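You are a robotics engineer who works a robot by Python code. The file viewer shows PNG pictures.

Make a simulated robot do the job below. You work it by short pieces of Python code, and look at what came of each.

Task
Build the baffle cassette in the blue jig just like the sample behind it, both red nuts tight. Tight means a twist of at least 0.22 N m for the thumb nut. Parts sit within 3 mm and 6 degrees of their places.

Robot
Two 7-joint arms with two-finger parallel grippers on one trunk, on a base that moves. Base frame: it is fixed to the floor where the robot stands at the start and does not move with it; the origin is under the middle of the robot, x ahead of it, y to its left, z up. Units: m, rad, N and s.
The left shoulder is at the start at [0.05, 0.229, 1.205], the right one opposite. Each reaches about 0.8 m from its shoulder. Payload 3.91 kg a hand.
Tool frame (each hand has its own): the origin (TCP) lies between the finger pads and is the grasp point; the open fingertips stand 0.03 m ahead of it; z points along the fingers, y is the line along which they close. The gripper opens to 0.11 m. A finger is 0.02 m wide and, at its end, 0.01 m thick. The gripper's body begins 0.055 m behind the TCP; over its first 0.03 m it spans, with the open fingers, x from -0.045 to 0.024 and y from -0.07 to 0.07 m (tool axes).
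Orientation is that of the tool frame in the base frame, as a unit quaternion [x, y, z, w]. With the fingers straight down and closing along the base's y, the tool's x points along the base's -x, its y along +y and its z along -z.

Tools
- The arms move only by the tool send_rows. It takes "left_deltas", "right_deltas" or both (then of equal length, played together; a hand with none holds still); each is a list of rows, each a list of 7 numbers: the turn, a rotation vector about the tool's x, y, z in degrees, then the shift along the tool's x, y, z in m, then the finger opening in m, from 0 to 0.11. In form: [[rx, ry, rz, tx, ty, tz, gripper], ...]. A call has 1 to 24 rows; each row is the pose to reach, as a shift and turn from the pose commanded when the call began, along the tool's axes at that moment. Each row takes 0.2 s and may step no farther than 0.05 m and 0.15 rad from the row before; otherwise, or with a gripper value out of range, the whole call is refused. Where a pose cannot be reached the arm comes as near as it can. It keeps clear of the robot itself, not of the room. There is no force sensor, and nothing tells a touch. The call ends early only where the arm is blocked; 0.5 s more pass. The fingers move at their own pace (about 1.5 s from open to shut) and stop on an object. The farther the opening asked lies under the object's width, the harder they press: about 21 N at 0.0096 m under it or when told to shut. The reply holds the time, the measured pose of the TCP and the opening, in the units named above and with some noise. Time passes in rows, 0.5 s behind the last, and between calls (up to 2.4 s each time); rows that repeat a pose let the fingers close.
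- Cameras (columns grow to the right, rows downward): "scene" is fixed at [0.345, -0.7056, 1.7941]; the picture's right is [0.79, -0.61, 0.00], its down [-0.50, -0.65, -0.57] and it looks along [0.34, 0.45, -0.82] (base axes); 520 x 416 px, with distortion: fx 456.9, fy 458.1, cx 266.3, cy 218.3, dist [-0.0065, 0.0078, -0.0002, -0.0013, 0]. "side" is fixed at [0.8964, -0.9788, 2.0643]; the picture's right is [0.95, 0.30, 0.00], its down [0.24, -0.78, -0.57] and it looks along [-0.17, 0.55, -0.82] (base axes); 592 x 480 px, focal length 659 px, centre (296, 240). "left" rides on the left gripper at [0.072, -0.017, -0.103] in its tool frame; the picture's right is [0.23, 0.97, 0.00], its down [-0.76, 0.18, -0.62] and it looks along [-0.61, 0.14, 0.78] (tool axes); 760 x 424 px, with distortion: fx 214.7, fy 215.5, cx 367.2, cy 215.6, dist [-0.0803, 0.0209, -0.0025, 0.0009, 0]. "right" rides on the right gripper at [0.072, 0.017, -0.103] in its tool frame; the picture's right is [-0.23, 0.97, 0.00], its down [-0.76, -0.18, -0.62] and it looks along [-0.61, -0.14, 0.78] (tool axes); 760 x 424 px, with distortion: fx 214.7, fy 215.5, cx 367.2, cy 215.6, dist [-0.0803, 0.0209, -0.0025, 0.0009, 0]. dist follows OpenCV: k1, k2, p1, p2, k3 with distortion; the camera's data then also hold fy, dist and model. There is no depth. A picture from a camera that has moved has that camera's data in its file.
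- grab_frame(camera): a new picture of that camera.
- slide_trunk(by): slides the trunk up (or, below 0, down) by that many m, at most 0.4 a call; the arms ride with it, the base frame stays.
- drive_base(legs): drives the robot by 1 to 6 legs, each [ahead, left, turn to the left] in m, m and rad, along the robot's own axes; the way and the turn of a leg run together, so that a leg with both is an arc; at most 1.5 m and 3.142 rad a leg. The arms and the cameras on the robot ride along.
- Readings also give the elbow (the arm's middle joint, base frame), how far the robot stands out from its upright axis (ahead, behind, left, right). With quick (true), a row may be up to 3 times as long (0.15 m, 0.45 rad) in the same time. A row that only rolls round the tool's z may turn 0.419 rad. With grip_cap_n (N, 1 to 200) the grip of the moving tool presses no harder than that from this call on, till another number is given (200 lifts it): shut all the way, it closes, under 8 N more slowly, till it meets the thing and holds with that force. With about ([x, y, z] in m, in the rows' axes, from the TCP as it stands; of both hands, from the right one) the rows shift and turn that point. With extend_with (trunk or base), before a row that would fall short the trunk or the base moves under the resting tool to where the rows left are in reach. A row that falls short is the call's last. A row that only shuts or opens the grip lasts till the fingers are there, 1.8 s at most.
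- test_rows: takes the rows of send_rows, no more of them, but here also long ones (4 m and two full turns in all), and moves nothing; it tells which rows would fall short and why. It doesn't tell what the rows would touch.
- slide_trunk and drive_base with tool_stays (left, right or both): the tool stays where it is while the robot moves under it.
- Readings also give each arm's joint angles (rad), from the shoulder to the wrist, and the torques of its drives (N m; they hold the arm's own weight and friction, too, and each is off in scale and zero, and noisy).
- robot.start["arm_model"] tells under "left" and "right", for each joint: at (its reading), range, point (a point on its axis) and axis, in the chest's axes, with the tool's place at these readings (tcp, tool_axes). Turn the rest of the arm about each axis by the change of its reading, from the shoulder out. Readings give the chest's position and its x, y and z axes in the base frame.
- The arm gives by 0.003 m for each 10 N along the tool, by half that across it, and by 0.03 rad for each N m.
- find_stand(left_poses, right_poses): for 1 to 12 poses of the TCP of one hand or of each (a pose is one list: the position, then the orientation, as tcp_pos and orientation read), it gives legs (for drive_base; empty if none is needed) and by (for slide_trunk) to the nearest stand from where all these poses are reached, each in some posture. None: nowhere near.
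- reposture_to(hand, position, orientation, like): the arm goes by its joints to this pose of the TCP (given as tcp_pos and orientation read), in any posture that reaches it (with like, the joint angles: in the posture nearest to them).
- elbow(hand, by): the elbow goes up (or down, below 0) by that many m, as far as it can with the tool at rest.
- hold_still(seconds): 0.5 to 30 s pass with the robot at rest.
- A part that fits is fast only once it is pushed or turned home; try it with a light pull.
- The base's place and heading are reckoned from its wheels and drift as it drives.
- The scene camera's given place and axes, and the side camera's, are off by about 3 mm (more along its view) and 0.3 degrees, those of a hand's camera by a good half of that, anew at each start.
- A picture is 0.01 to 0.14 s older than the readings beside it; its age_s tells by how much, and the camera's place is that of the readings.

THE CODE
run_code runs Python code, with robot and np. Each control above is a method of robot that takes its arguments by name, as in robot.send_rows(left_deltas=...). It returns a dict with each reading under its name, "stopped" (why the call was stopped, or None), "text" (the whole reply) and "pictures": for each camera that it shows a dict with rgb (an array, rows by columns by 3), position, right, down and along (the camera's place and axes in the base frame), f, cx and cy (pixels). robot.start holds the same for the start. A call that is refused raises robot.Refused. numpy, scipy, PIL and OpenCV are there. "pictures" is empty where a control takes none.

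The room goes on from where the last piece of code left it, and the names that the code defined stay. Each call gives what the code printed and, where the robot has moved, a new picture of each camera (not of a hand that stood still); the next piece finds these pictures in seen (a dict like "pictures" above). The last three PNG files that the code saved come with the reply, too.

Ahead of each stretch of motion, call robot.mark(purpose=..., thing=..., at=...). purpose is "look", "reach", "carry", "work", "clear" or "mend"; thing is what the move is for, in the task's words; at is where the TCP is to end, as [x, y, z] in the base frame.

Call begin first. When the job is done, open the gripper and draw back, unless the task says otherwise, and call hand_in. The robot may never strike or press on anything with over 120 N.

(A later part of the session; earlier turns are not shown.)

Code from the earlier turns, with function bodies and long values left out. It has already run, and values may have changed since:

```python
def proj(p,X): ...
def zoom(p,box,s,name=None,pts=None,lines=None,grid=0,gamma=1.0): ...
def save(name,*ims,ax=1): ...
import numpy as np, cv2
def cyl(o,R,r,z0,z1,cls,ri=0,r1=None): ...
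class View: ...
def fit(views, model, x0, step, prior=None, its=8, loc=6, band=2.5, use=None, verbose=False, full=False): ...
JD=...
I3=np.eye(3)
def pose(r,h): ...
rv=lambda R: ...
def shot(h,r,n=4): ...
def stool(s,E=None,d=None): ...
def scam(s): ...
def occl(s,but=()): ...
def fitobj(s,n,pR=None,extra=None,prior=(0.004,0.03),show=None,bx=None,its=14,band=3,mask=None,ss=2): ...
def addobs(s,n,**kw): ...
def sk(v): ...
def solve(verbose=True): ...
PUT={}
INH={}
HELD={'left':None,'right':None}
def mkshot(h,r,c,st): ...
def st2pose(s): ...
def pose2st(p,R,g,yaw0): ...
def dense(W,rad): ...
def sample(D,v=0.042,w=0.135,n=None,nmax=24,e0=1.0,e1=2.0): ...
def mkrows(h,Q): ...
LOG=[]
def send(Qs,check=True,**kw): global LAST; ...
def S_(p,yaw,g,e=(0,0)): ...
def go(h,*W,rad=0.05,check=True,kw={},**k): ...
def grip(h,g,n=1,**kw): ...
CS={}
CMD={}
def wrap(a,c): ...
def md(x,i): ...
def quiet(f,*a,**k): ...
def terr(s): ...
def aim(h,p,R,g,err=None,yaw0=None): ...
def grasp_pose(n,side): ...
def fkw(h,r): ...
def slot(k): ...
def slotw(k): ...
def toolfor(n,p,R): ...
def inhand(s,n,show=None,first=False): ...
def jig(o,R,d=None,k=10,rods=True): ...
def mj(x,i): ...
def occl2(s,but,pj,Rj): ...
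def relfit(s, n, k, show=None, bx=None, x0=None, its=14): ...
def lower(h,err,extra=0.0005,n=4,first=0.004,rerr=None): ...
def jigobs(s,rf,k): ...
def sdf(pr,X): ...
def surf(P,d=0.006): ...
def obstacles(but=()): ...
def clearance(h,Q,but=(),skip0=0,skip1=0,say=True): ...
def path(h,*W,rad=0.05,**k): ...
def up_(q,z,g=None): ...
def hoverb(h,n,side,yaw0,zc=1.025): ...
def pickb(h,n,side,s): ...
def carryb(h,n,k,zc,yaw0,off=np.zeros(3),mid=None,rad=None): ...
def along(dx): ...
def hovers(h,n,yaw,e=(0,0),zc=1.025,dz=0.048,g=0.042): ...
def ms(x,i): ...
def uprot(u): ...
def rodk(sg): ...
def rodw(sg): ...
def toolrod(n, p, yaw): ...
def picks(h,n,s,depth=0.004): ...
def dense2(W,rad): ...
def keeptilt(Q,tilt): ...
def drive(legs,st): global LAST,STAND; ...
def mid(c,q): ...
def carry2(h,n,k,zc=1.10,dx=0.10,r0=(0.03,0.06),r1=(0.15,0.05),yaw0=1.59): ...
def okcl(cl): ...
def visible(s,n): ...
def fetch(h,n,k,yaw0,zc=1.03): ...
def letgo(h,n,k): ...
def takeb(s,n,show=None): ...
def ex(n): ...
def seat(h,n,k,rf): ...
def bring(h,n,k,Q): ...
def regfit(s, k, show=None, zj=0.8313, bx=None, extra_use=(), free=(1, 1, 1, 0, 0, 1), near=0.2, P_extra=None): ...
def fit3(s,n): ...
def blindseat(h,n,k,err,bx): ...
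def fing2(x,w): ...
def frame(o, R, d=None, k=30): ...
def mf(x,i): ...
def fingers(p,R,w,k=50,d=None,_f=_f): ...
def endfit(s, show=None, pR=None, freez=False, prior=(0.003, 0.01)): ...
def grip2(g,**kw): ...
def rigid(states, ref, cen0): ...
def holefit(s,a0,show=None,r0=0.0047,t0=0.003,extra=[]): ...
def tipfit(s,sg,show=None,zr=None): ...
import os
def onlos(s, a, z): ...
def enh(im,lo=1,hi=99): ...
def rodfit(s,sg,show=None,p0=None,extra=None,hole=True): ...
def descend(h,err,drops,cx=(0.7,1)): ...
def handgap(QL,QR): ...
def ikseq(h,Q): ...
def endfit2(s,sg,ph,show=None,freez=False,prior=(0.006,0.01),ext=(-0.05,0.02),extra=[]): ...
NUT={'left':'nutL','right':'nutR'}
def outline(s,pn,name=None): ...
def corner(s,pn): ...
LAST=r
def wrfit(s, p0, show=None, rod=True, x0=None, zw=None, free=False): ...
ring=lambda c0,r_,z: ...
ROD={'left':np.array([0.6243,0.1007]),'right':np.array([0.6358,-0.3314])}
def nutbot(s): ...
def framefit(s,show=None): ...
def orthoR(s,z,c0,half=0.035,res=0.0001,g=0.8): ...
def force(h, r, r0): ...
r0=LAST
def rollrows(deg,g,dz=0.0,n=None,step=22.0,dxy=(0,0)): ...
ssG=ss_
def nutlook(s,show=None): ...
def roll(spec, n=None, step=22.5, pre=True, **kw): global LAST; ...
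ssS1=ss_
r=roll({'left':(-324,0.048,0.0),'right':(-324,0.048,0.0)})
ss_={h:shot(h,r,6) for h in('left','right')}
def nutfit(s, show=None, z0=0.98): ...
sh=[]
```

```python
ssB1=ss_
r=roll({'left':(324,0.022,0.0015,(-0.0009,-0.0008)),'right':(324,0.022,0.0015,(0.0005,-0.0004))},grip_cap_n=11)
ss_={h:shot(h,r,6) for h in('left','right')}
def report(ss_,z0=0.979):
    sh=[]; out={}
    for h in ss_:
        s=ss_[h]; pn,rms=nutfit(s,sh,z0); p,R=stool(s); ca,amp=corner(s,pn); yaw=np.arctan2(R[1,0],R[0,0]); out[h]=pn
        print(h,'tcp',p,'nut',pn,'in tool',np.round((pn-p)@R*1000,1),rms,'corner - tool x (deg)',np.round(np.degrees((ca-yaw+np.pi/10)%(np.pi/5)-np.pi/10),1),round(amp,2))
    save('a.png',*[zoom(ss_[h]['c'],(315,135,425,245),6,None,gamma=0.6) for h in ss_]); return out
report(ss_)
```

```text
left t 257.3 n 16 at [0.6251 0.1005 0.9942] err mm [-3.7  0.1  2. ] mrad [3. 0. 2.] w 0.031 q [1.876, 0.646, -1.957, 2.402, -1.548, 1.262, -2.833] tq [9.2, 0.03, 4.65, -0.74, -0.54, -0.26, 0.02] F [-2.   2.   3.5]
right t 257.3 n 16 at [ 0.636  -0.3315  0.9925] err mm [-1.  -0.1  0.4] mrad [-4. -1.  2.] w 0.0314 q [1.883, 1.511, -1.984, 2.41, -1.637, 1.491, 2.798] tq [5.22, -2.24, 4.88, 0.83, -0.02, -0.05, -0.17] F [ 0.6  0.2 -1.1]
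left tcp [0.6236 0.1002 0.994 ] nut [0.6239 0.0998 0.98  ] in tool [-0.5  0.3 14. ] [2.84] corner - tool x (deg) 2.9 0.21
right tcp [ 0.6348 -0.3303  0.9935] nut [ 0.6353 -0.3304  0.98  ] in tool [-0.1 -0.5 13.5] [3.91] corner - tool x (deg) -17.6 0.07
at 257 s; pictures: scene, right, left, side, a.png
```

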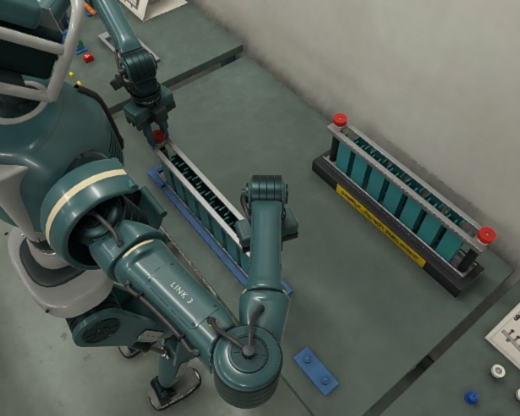

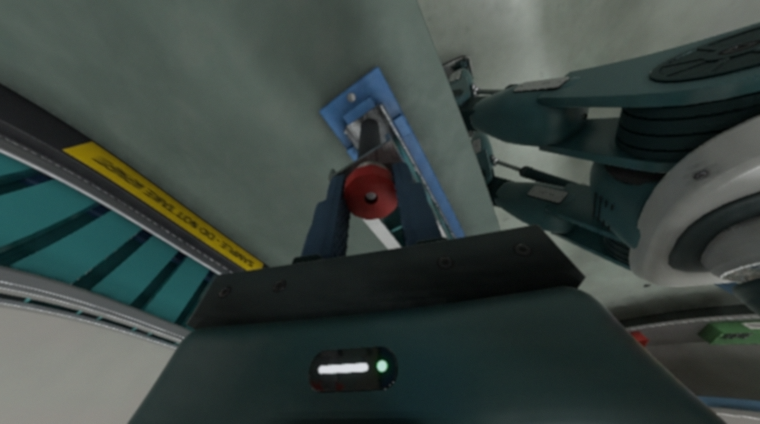

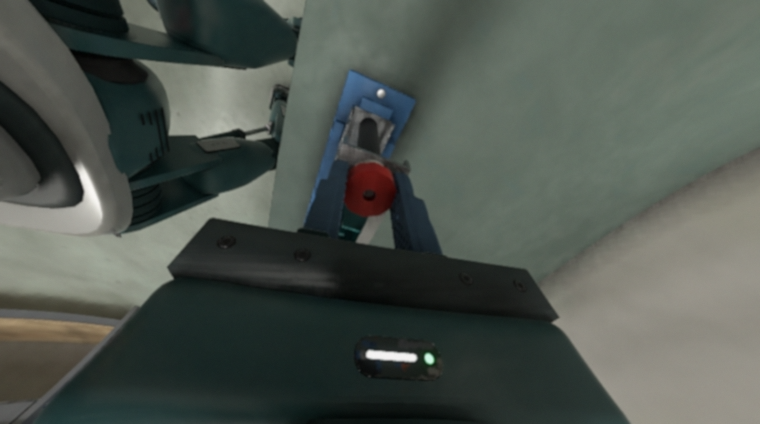

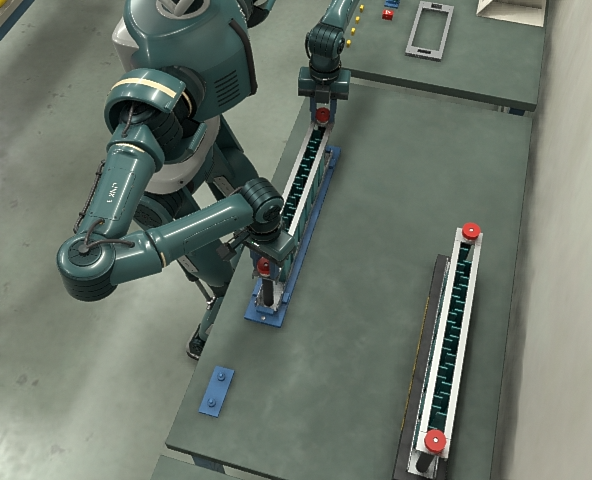

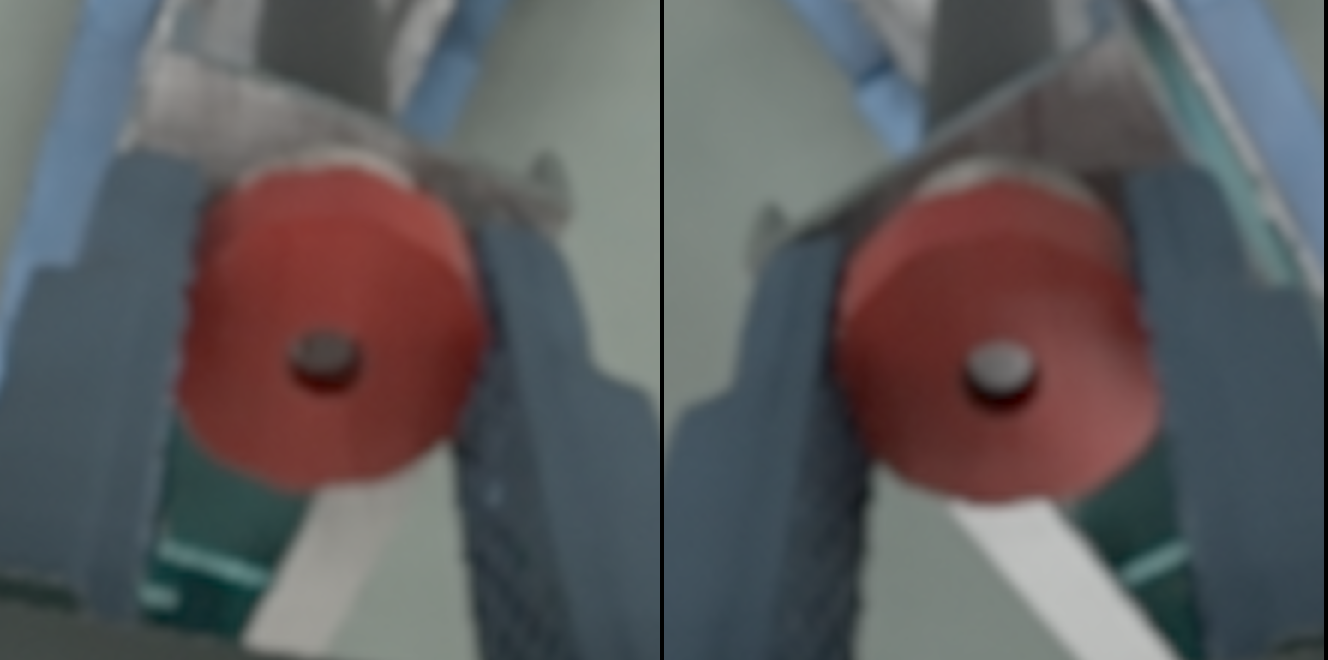

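```python
ssS2=ss_
r=roll({'left':(-324,0.048,-0.0004),'right':(-324,0.048,-0.0004)})
ss_={h:shot(h,r,6) for h in('left','right')}; ssB2=ss_; report(ss_); os.replace('a.png','b.png')
r=roll({'left':(324,0.022,0.0011),'right':(324,0.022,0.0011)})
ss_={h:shot(h,r,6) for h in('left','right')}; report(ss_,0.978)
```

```text
left t 261.4 n 16 at [0.6246 0.0991 0.9946] err mm [-4.2 -1.3  2. ] mrad [-2. -4.  4.] w 0.0483 q [1.89, 0.639, -1.986, 2.402, -1.557, 1.232, 2.826] tq [8.99, 0.61, 4.67, 0.0, -0.13, 0.05, 0.07] F [-0.   0.1  1.4]
right t 261.4 n 16 at [ 0.6372 -0.3328  0.9932] err mm [ 0.2 -1.4  0.7] mrad [ 6. -0.  3.] w 0.0482 q [1.717, 1.517, -1.826, 2.405, -1.641, 1.489, -2.869] tq [5.56, -1.11, 4.43, 0.94, 0.0, 0.01, -0.21] F [ 1.1  0.5 -0.9]
left tcp [0.6244 0.099  0.9941] nut [0.6239 0.099  0.9802] in tool [-0.1 -0.4 13.9] [3.28] corner - tool x (deg) -3.1 0.16
right tcp [ 0.6367 -0.3315  0.9939] nut [ 0.6368 -0.3317  0.9796] in tool [ 0.1 -0.2 14.2] [2.85] corner - tool x (deg) 17.4 0.23
left t 266.3 n 16 at [0.6263 0.0989 0.9927] err mm [-2.5 -1.5  1.2] mrad [0. 0. 8.] w 0.0312 q [1.862, 0.642, -1.967, 2.402, -1.573, 1.253, -2.822] tq [9.8, 0.31, 4.76, -0.1, 0.02, 0.03, 0.04] F [ 0.5  0.  -0.6]
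right t 266.3 n 16 at [ 0.636  -0.3319  0.9915] err mm [-1.  -0.5  0.1] mrad [2. 1. 0.] w 0.031 q [1.607, 1.518, -1.723, 2.407, -1.653, 1.491, 2.793] tq [5.29, -0.09, 4.33, 1.08, -0.01, -0.1, -0.2] F [ 0.8  0.1 -0.1]
left tcp [0.6252 0.0989 0.9931] nut [0.6253 0.0993 0.9795] in tool [ 0.4  0.2 13.6] [3.05] corner - tool x (deg) 7.6 0.16
right tcp [ 0.6346 -0.3318  0.9926] nut [ 0.635  -0.3319  0.9787] in tool [-0.1 -0.4 13.9] [4.07] corner - tool x (deg) -9.7 0.18
at 266 s; pictures: scene, side, b.png, a.png
```

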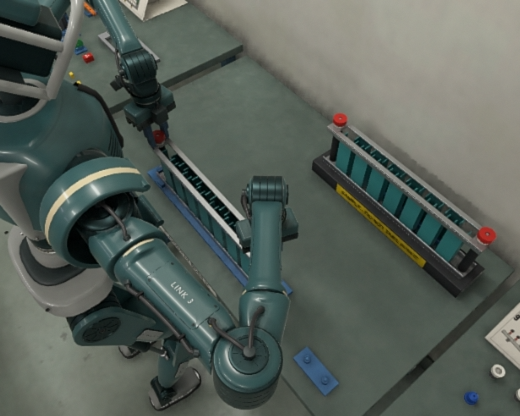

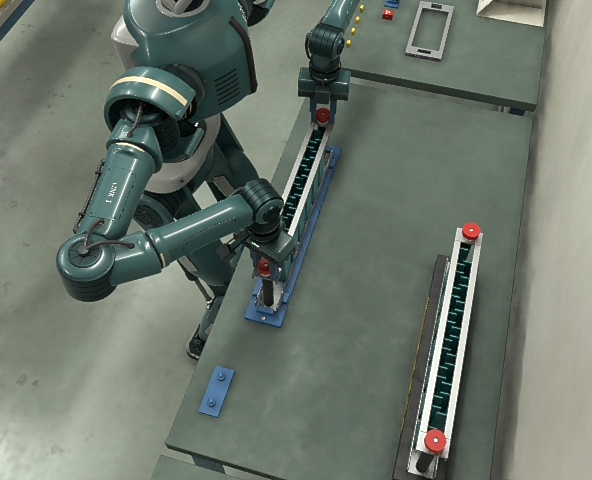

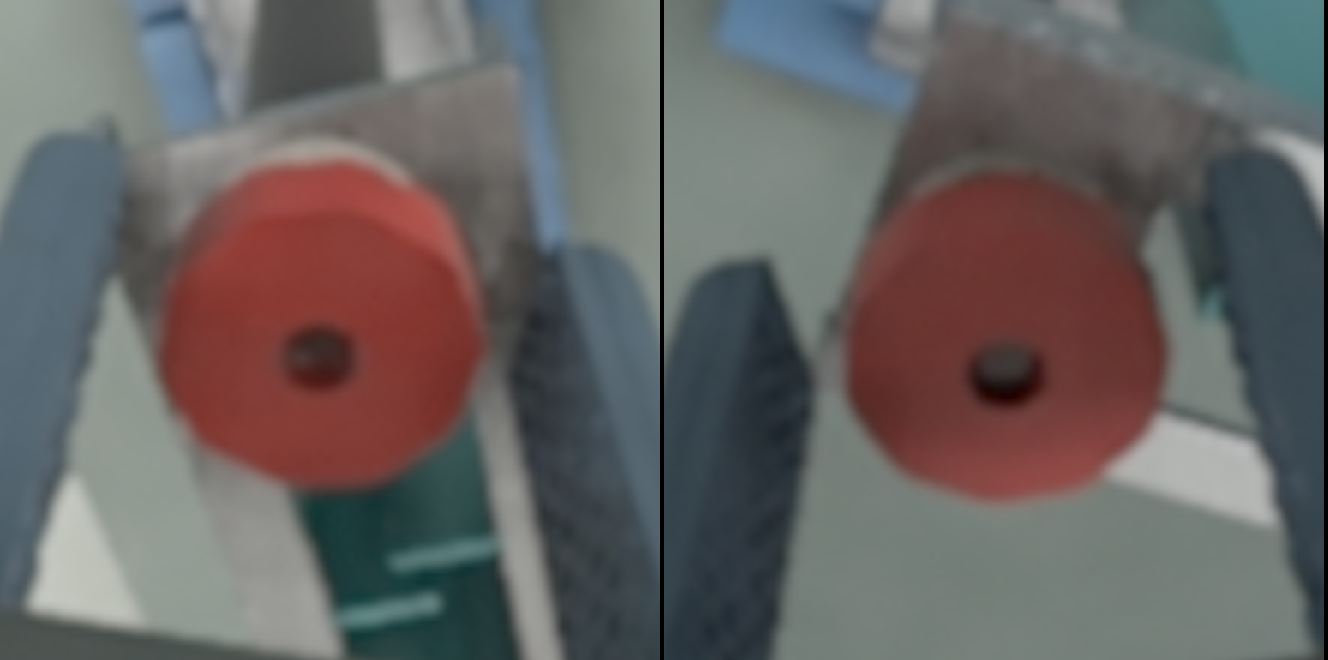

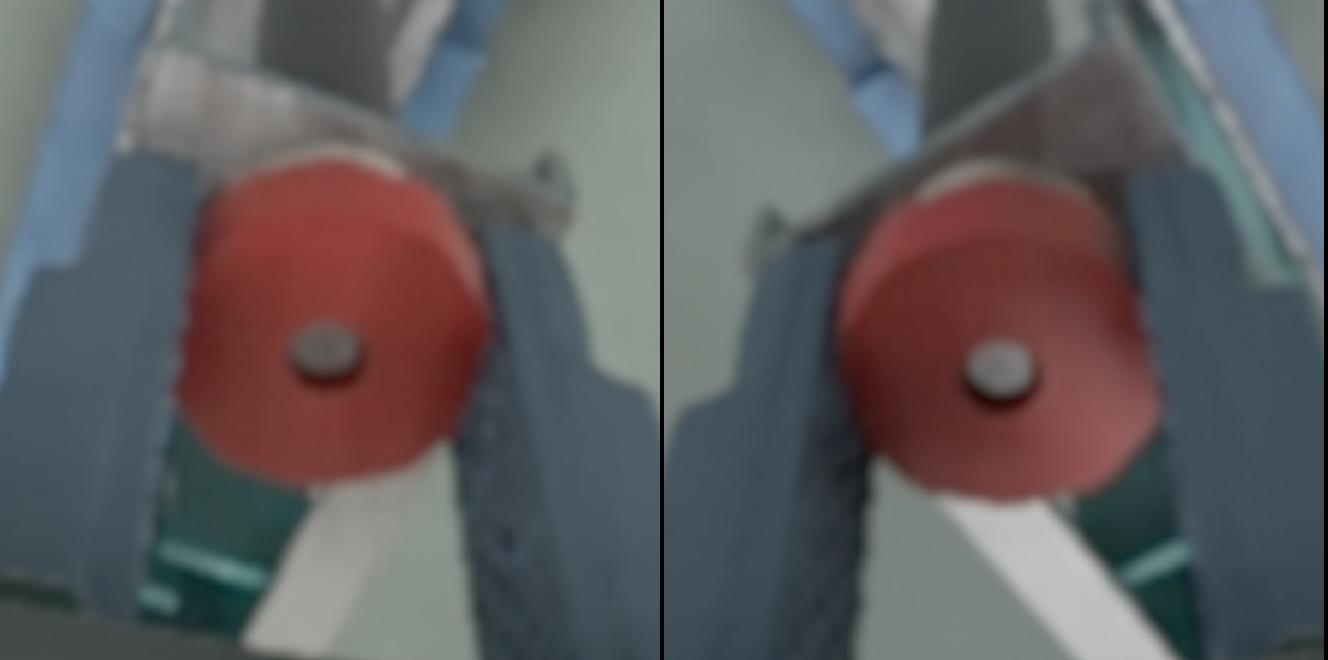

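```python
def cycle(hs=('left','right'),deg=324,z0=0.978,**kw):
    global ss_,ssB
    r=roll({h:(-deg,0.048,-0.0003) for h in hs})
    ssB={h:shot(h,r,6) for h in hs}; report(ssB,z0); os.replace('a.png','b.png')
    r=roll({h:(deg,0.022,0.0009) for h in hs},**kw)
    ss_={h:shot(h,r,6) for h in hs}; report(ss_,z0); return r
ssS3=ss_; r=cycle()
save('c.png',zoom(ssB['right']['c'],(660,265,760,345),7,None,gamma=0.6),zoom(ssB['right']['c'],(60,320,160,390),7,None,gamma=0.6))
```

```text
left t 270.6 n 16 at [0.6265 0.0991 0.9928] err mm [-2.3 -1.3  1. ] mrad [-2. -4. 14.] w 0.0476 q [1.878, 0.639, -1.986, 2.402, -1.573, 1.236, 2.84] tq [9.17, 0.0, 4.75, -0.11, -0.06, 0.05, 0.06] F [0.2 0.1 0.8]
right t 270.6 n 16 at [ 0.6362 -0.3319  0.9915] err mm [-0.8 -0.5 -0.2] mrad [3. 3. 3.] w 0.0481 q [1.637, 1.513, -1.756, 2.405, -1.653, 1.489, -2.864] tq [5.12, -0.86, 4.41, 0.73, -0.02, -0.11, -0.25] F [0.5 0.2 0.4]
left tcp [0.6245 0.0996 0.9915] nut [0.6245 0.0994 0.9777] in tool [-0.1  0.  13.8] [3.15] corner - tool x (deg) 10.8 0.19
right tcp [ 0.6364 -0.3308  0.9923] nut [ 0.637  -0.3314  0.978 ] in tool [-0.2 -0.9 14.3] [3.01] corner - tool x (deg) -9.7 0.24
left t 275.0 n 16 at [0.6261 0.0998 0.9907] err mm [-2.7 -0.6 -0.2] mrad [4. 2. 4.] w 0.031 q [1.859, 0.641, -1.963, 2.398, -1.569, 1.258, -2.827] tq [9.24, 0.37, 5.13, -0.41, -0.24, 0.11, -0.03] F [-0.8 -0.   0.1]
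right t 275.0 n 16 at [ 0.6352 -0.3313  0.9917] err mm [-1.8  0.1  0.9] mrad [-4. -1.  0.] w 0.0323 q [1.564, 1.515, -1.677, 2.409, -1.656, 1.497, 2.798] tq [5.12, 0.27, 4.62, 0.78, 0.1, -0.07, -0.19] F [ 1.1  0.2 -0.7]
left tcp [0.6254 0.0989 0.9909] nut [0.6257 0.0991 0.977 ] in tool [ 0.1  0.3 14. ] [3.01] corner - tool x (deg) 16.8 0.12
right tcp [ 0.6343 -0.3313  0.9914] nut [ 0.6345 -0.3316  0.9778] in tool [ 0.1 -0.3 13.6] [3.79] corner - tool x (deg) -7.9 0.25
at 275 s; pictures: scene, side, b.png, a.png, c.png
```

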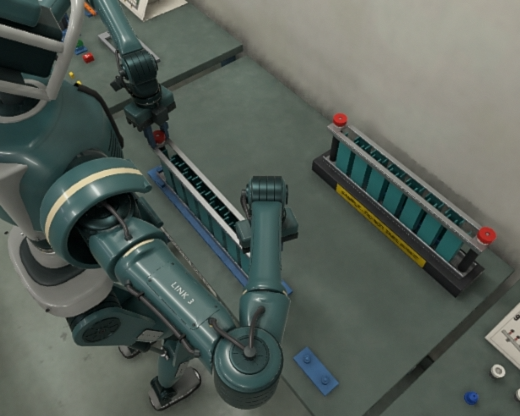

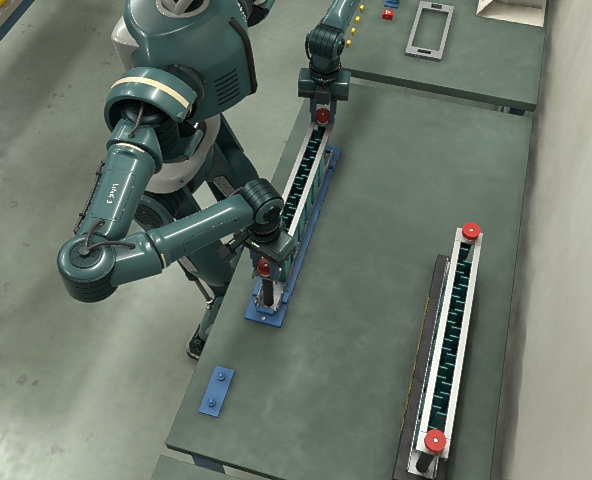

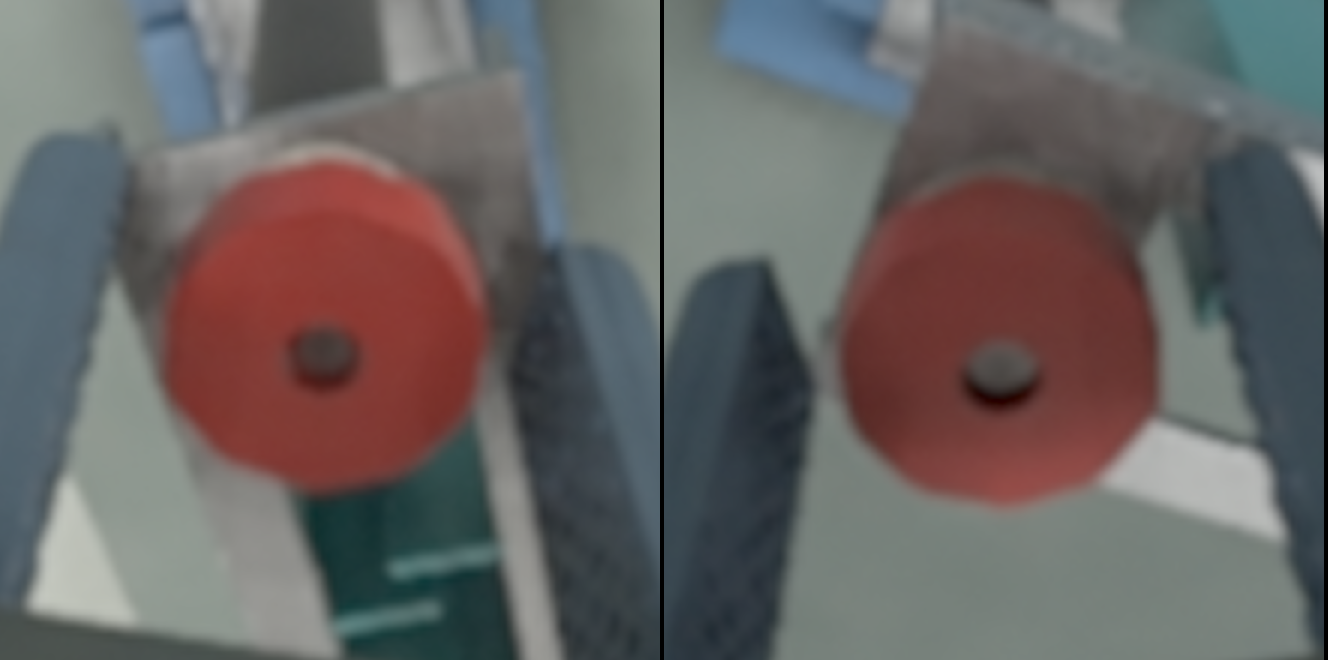

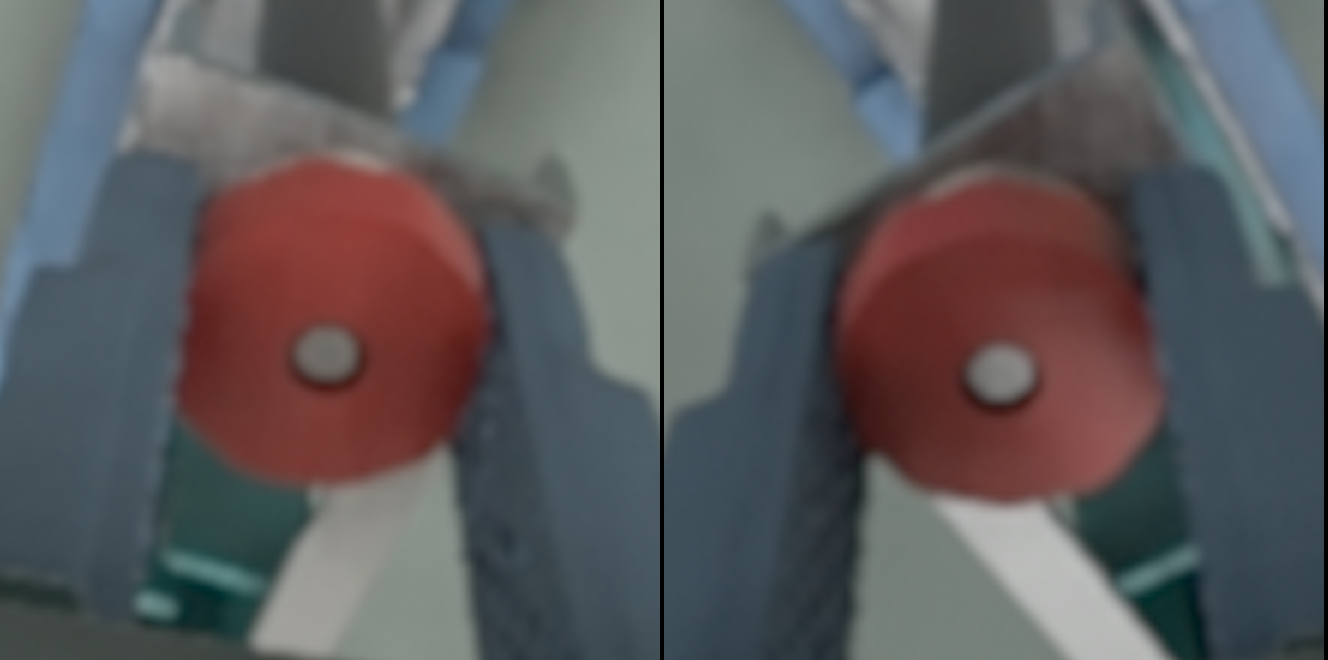

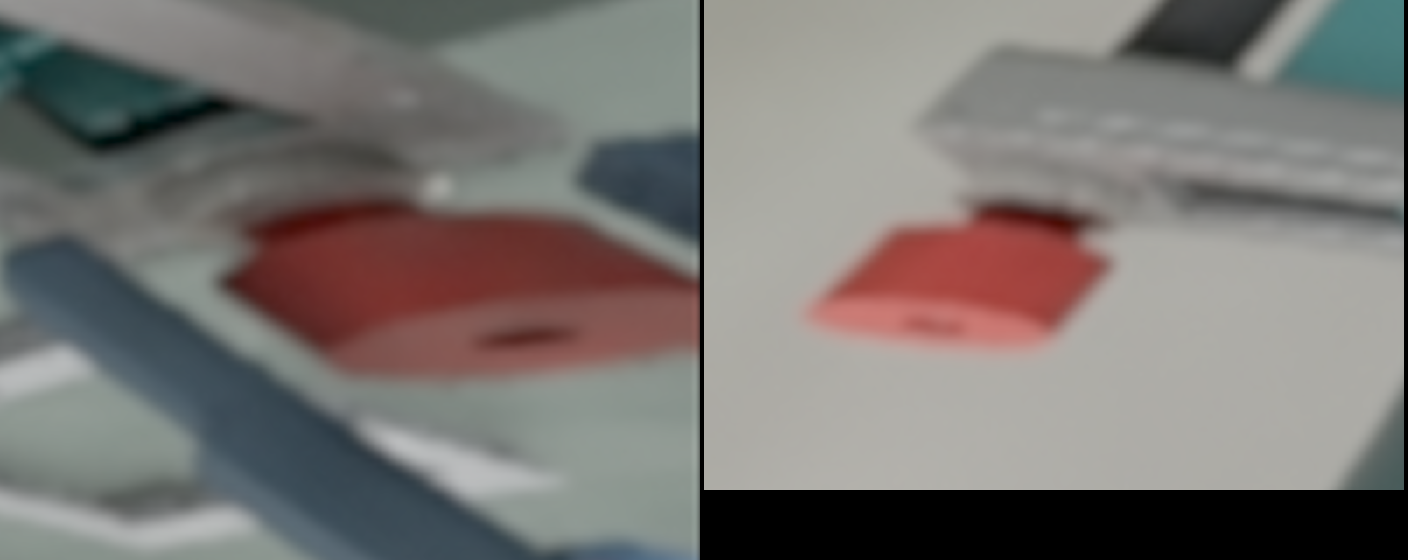

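```python
ssS4=ss_; r=cycle(z0=0.977)
save('c.png',zoom(ssB['right']['c'],(660,265,760,345),7,None,gamma=0.6))
```

```text
left t 279.2 n 16 at [0.6264 0.0997 0.9912] err mm [-2.4 -0.7  0. ] mrad [ 0. -4.  7.] w 0.0479 q [1.85, 0.648, -1.951, 2.403, -1.576, 1.267, 2.833] tq [9.02, 0.22, 4.41, -0.09, -0.16, -0.02, 0.05] F [-0.2  0.5  2.3]
right t 279.2 n 16 at [ 0.6355 -0.3312  0.9921] err mm [-1.5  0.2  1. ] mrad [ 1. -2.  1.] w 0.0483 q [1.442, 1.518, -1.55, 2.409, -1.656, 1.501, -2.862] tq [5.26, 1.41, 4.39, 0.81, 0.02, -0.07, -0.27] F [ 1.   0.6 -0.5]
left tcp [0.625  0.0999 0.9921] nut [0.625  0.1    0.9779] in tool [ 0.1 -0.1 14.1] [3.27] corner - tool x (deg) -16.9 0.23
right tcp [ 0.6351 -0.3307  0.9922] nut [ 0.6361 -0.3314  0.977 ] in tool [-0.4 -1.1 15.1] [3.21] corner - tool x (deg) -9.2 0.19
left t 284.0 n 16 at [0.6265 0.0995 0.9904] err mm [-2.3 -0.9  0.1] mrad [-1. -2.  4.] w 0.0315 q [1.84, 0.648, -1.951, 2.398, -1.583, 1.269, -2.826] tq [9.13, 0.26, 4.89, 0.46, -0.16, -0.04, 0.03] F [0.3 0.6 0.6]
right t 284.0 n 16 at [ 0.6357 -0.331   0.9897] err mm [-1.3  0.4 -0.5] mrad [-1.  4.  5.] w 0.0314 q [1.33, 1.513, -1.449, 2.405, -1.663, 1.504, 2.789] tq [5.97, 1.8, 4.68, 0.53, -0.15, -0.55, -0.1] F [-1.2 -0.5 -0.6]
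left tcp [0.6253 0.0997 0.9906] nut [0.6253 0.1005 0.9767] in tool [ 0.8  0.2 13.9] [3.03] corner - tool x (deg) 4.5 0.21
right tcp [ 0.6353 -0.3316  0.9914] nut [ 0.6354 -0.3317  0.9778] in tool [ 0.1 -0.1 13.6] [3.71] corner - tool x (deg) 8.8 0.08
at 284 s; pictures: scene, side, b.png, a.png, c.png
```

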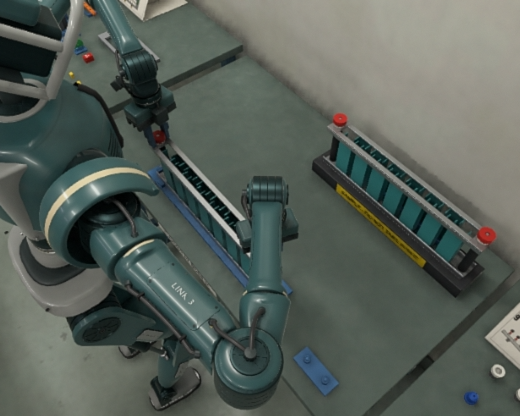

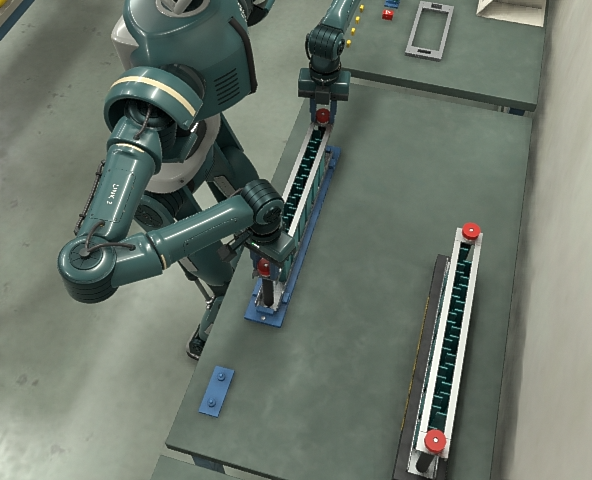

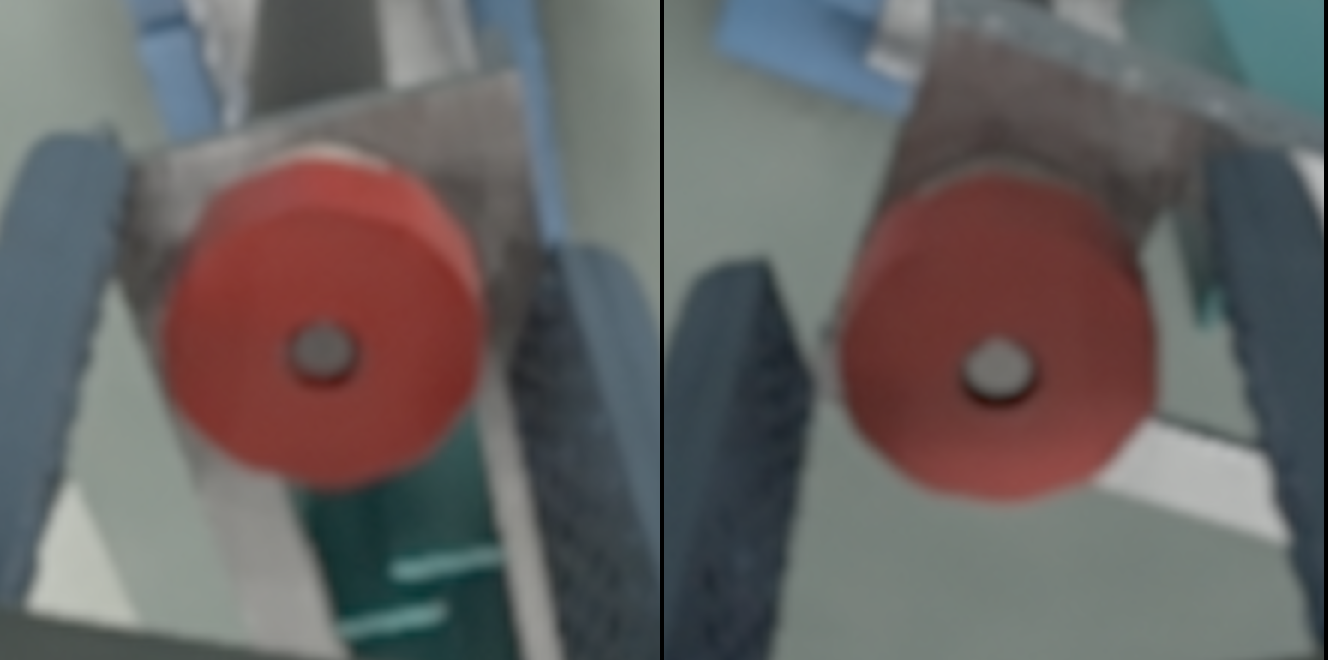

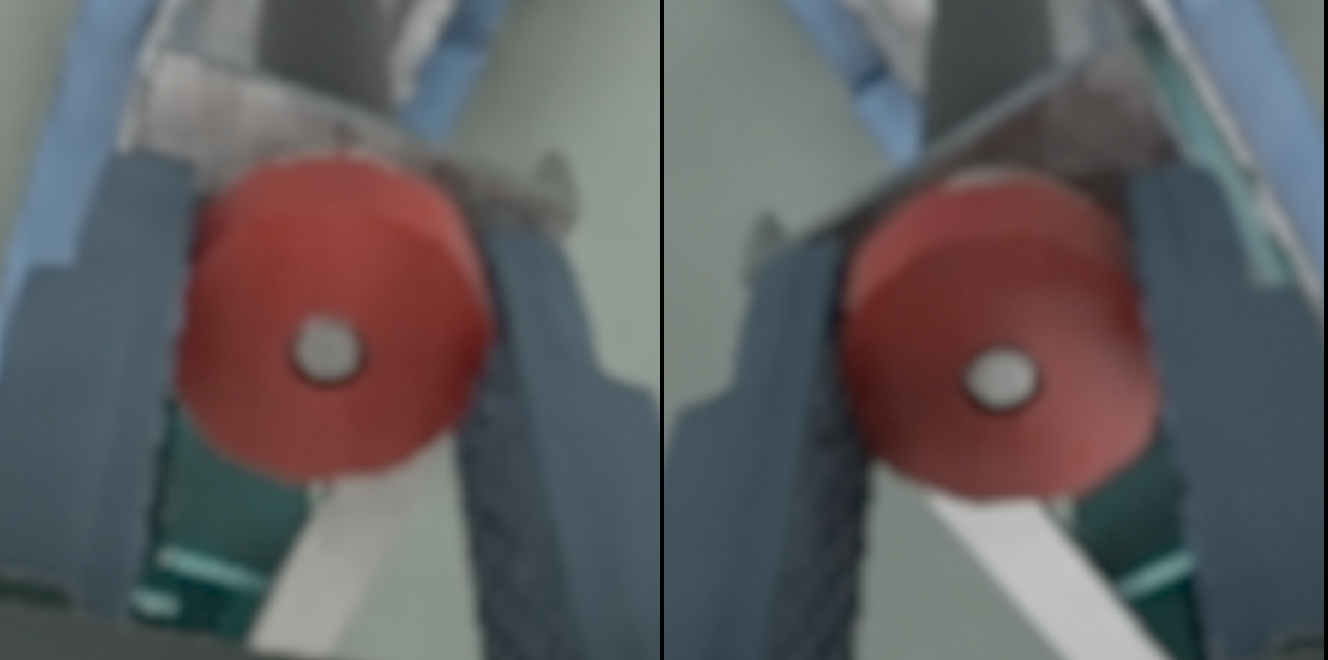

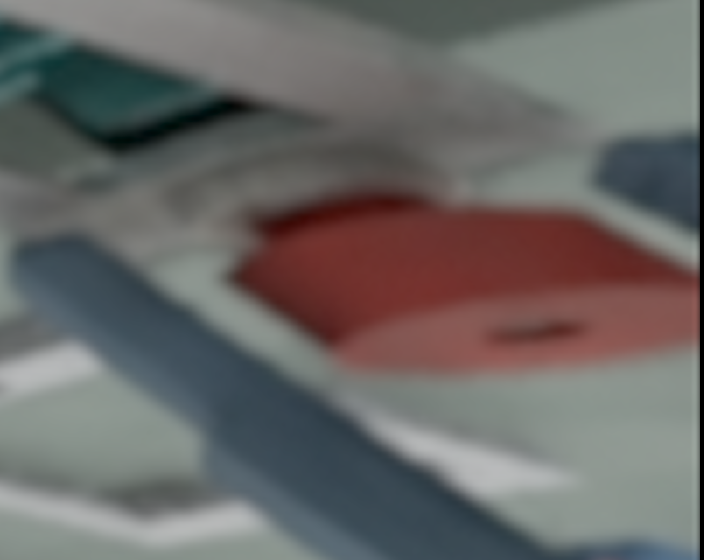

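```python
ssS5=ss_
g_=robot.grab_frame(camera='left'); print([k for k in g_ if k!='pictures']); print(g_['text'][:400])
for h in('left','right'):
    print(h,[ (l[2]['time'],l[2][h+'_joint torques'][6],l[2][h+'_joint angles'][6]) for l in LOG if l[0]==h][-16:])
rows_=[np.concatenate([nutlook(s_[h])[120:360,120:360] for s_ in(ssG,ssS1,ssS2,ssS3,ssS4,ssS5)],1) for h in('left','right')]
save('a.png',*rows_,ax=0)
```

```text
['stopped', 'text', 'taken']
taken
left [(235.5, 0.03, 0.511), (240.5, -0.02, 1.995), (241.8, 0.07, 2.032), (242.7, 0.08, 2.039), (243.6, 0.1, 2.039), (244.3, 0.08, 2.046), (244.9, 0.04, 2.049), (248.4, -0.05, -2.831), (252.4, 0.06, 2.82), (257.3, 0.02, -2.833), (261.4, 0.07, 2.826), (266.3, 0.04, -2.822), (270.6, 0.06, 2.84), (275.0, -0.03, -2.827), (279.2, 0.05, 2.833), (284.0, 0.03, -2.826)]
right [(227.3, -0.21, 1.005), (230.9, -0.18, -0.703), (241.8, -0.29, -0.702), (242.7, -0.25, -0.7), (243.6, -0.22, -0.702), (244.3, -0.29, -0.7), (244.9, -0.21, -0.698), (248.4, -0.21, 2.793), (252.4, -0.25, -2.864), (257.3, -0.17, 2.798), (261.4, -0.21, -2.869), (266.3, -0.2, 2.793), (270.6, -0.25, -2.864), (275.0, -0.19, 2.798), (279.2, -0.27, -2.862), (284.0, -0.1, 2.789)]
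at 284 s; pictures: a.png
```

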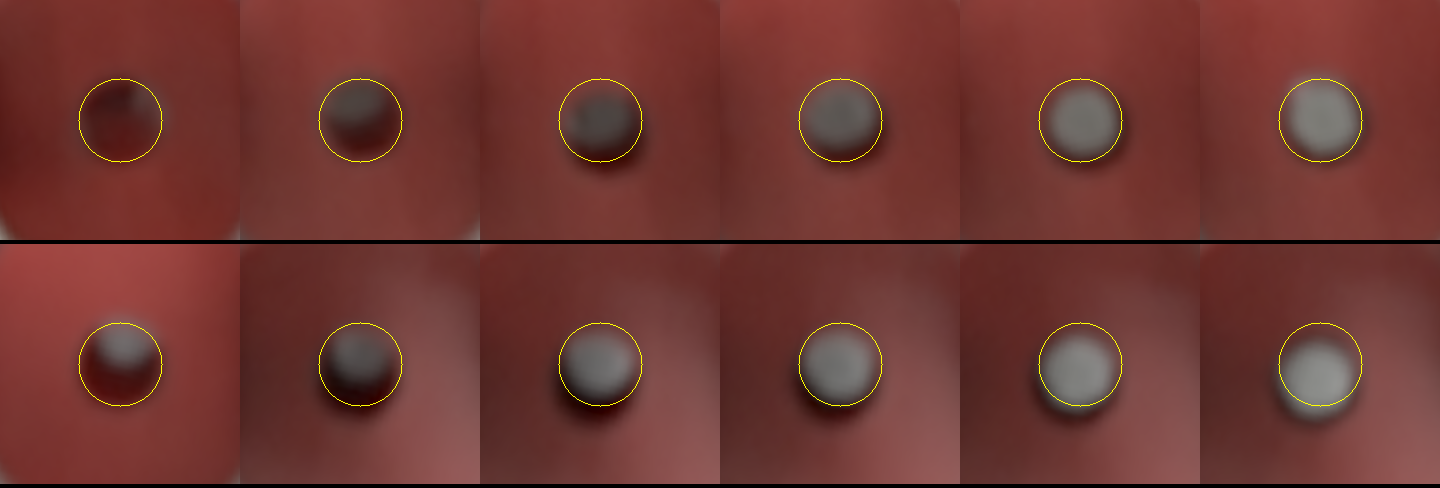

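```python
r=roll({'left':(-324,0.048,-0.0003),'right':(-324,0.048,-0.0003)})
ssB={h:shot(h,r,6) for h in('left','right')}; report(ssB,0.977); os.replace('a.png','b.png'); ssB5=ssB
r=roll({'left':(72,0.022,0.0003),'right':(36,0.022,0.0002)},step=18,grip_cap_n=200)
ss_={h:shot(h,r,6) for h in('left','right')}; report(ss_,0.977)
save('c.png',zoom(ssB['right']['c'],(660,265,760,345),7,None,gamma=0.6))
```

```text
left t 288.4 n 16 at [0.6262 0.1    0.9908] err mm [-2.6 -0.4  0.2] mrad [-1.  2. 10.] w 0.0478 q [1.827, 0.653, -1.937, 2.398, -1.583, 1.281, 2.831] tq [9.18, -0.03, 5.12, 0.12, -0.12, 0.14, -0.02] F [ 0.1 -0.2 -0.4]
right t 288.4 n 16 at [ 0.6359 -0.3321  0.9908] err mm [-1.1 -0.7  0.3] mrad [ 4. -1.  3.] w 0.0482 q [1.457, 1.518, -1.574, 2.407, -1.662, 1.494, -2.868] tq [5.37, 0.97, 4.5, 0.59, 0.05, -0.08, -0.22] F [ 0.9  0.6 -0.7]
left tcp [0.6252 0.1004 0.9915] nut [0.6257 0.1001 0.9768] in tool [-0.   0.6 14.8] [3.36] corner - tool x (deg) 4.3 0.11
right tcp [ 0.6358 -0.332   0.9915] nut [ 0.637  -0.332   0.9757] in tool [-0.9 -0.7 15.8] [3.43] corner - tool x (deg) 14.1 0.24
left t 290.4 n 5 at [0.6261 0.0993 0.9915] err mm [-2.7 -1.1  1.2] mrad [ 0.  2. 15.] w 0.031 q [1.841, 0.651, -1.948, 2.398, -1.574, 1.272, 1.58] tq [9.02, -0.54, 4.81, 0.48, -0.21, 0.07, -0.33] F [0.1 0.2 1.1]
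right t 290.4 n 5 at [ 0.6361 -0.3318  0.9907] err mm [-0.9 -0.4  0.4] mrad [ 2. -4. 13.] w 0.0318 q [1.442, 1.517, -1.553, 2.41, -1.662, 1.499, -2.246] tq [4.85, 1.7, 4.51, 0.55, 0.25, -0.36, 0.14] F [ 0.7 -0.8  0.4]
left tcp [0.6248 0.1009 0.9908] nut [0.6241 0.1007 0.9757] in tool [-0.6  0.3 15.1] [3.83] corner - tool x (deg) -3.5 0.16
right tcp [ 0.6363 -0.331   0.9913] nut [ 0.6364 -0.3318  0.9761] in tool [-0.1 -0.9 15.2] [2.45] corner - tool x (deg) -7.0 0.22
at 290 s; pictures: scene, right, left, side, b.png, a.png, c.png
```

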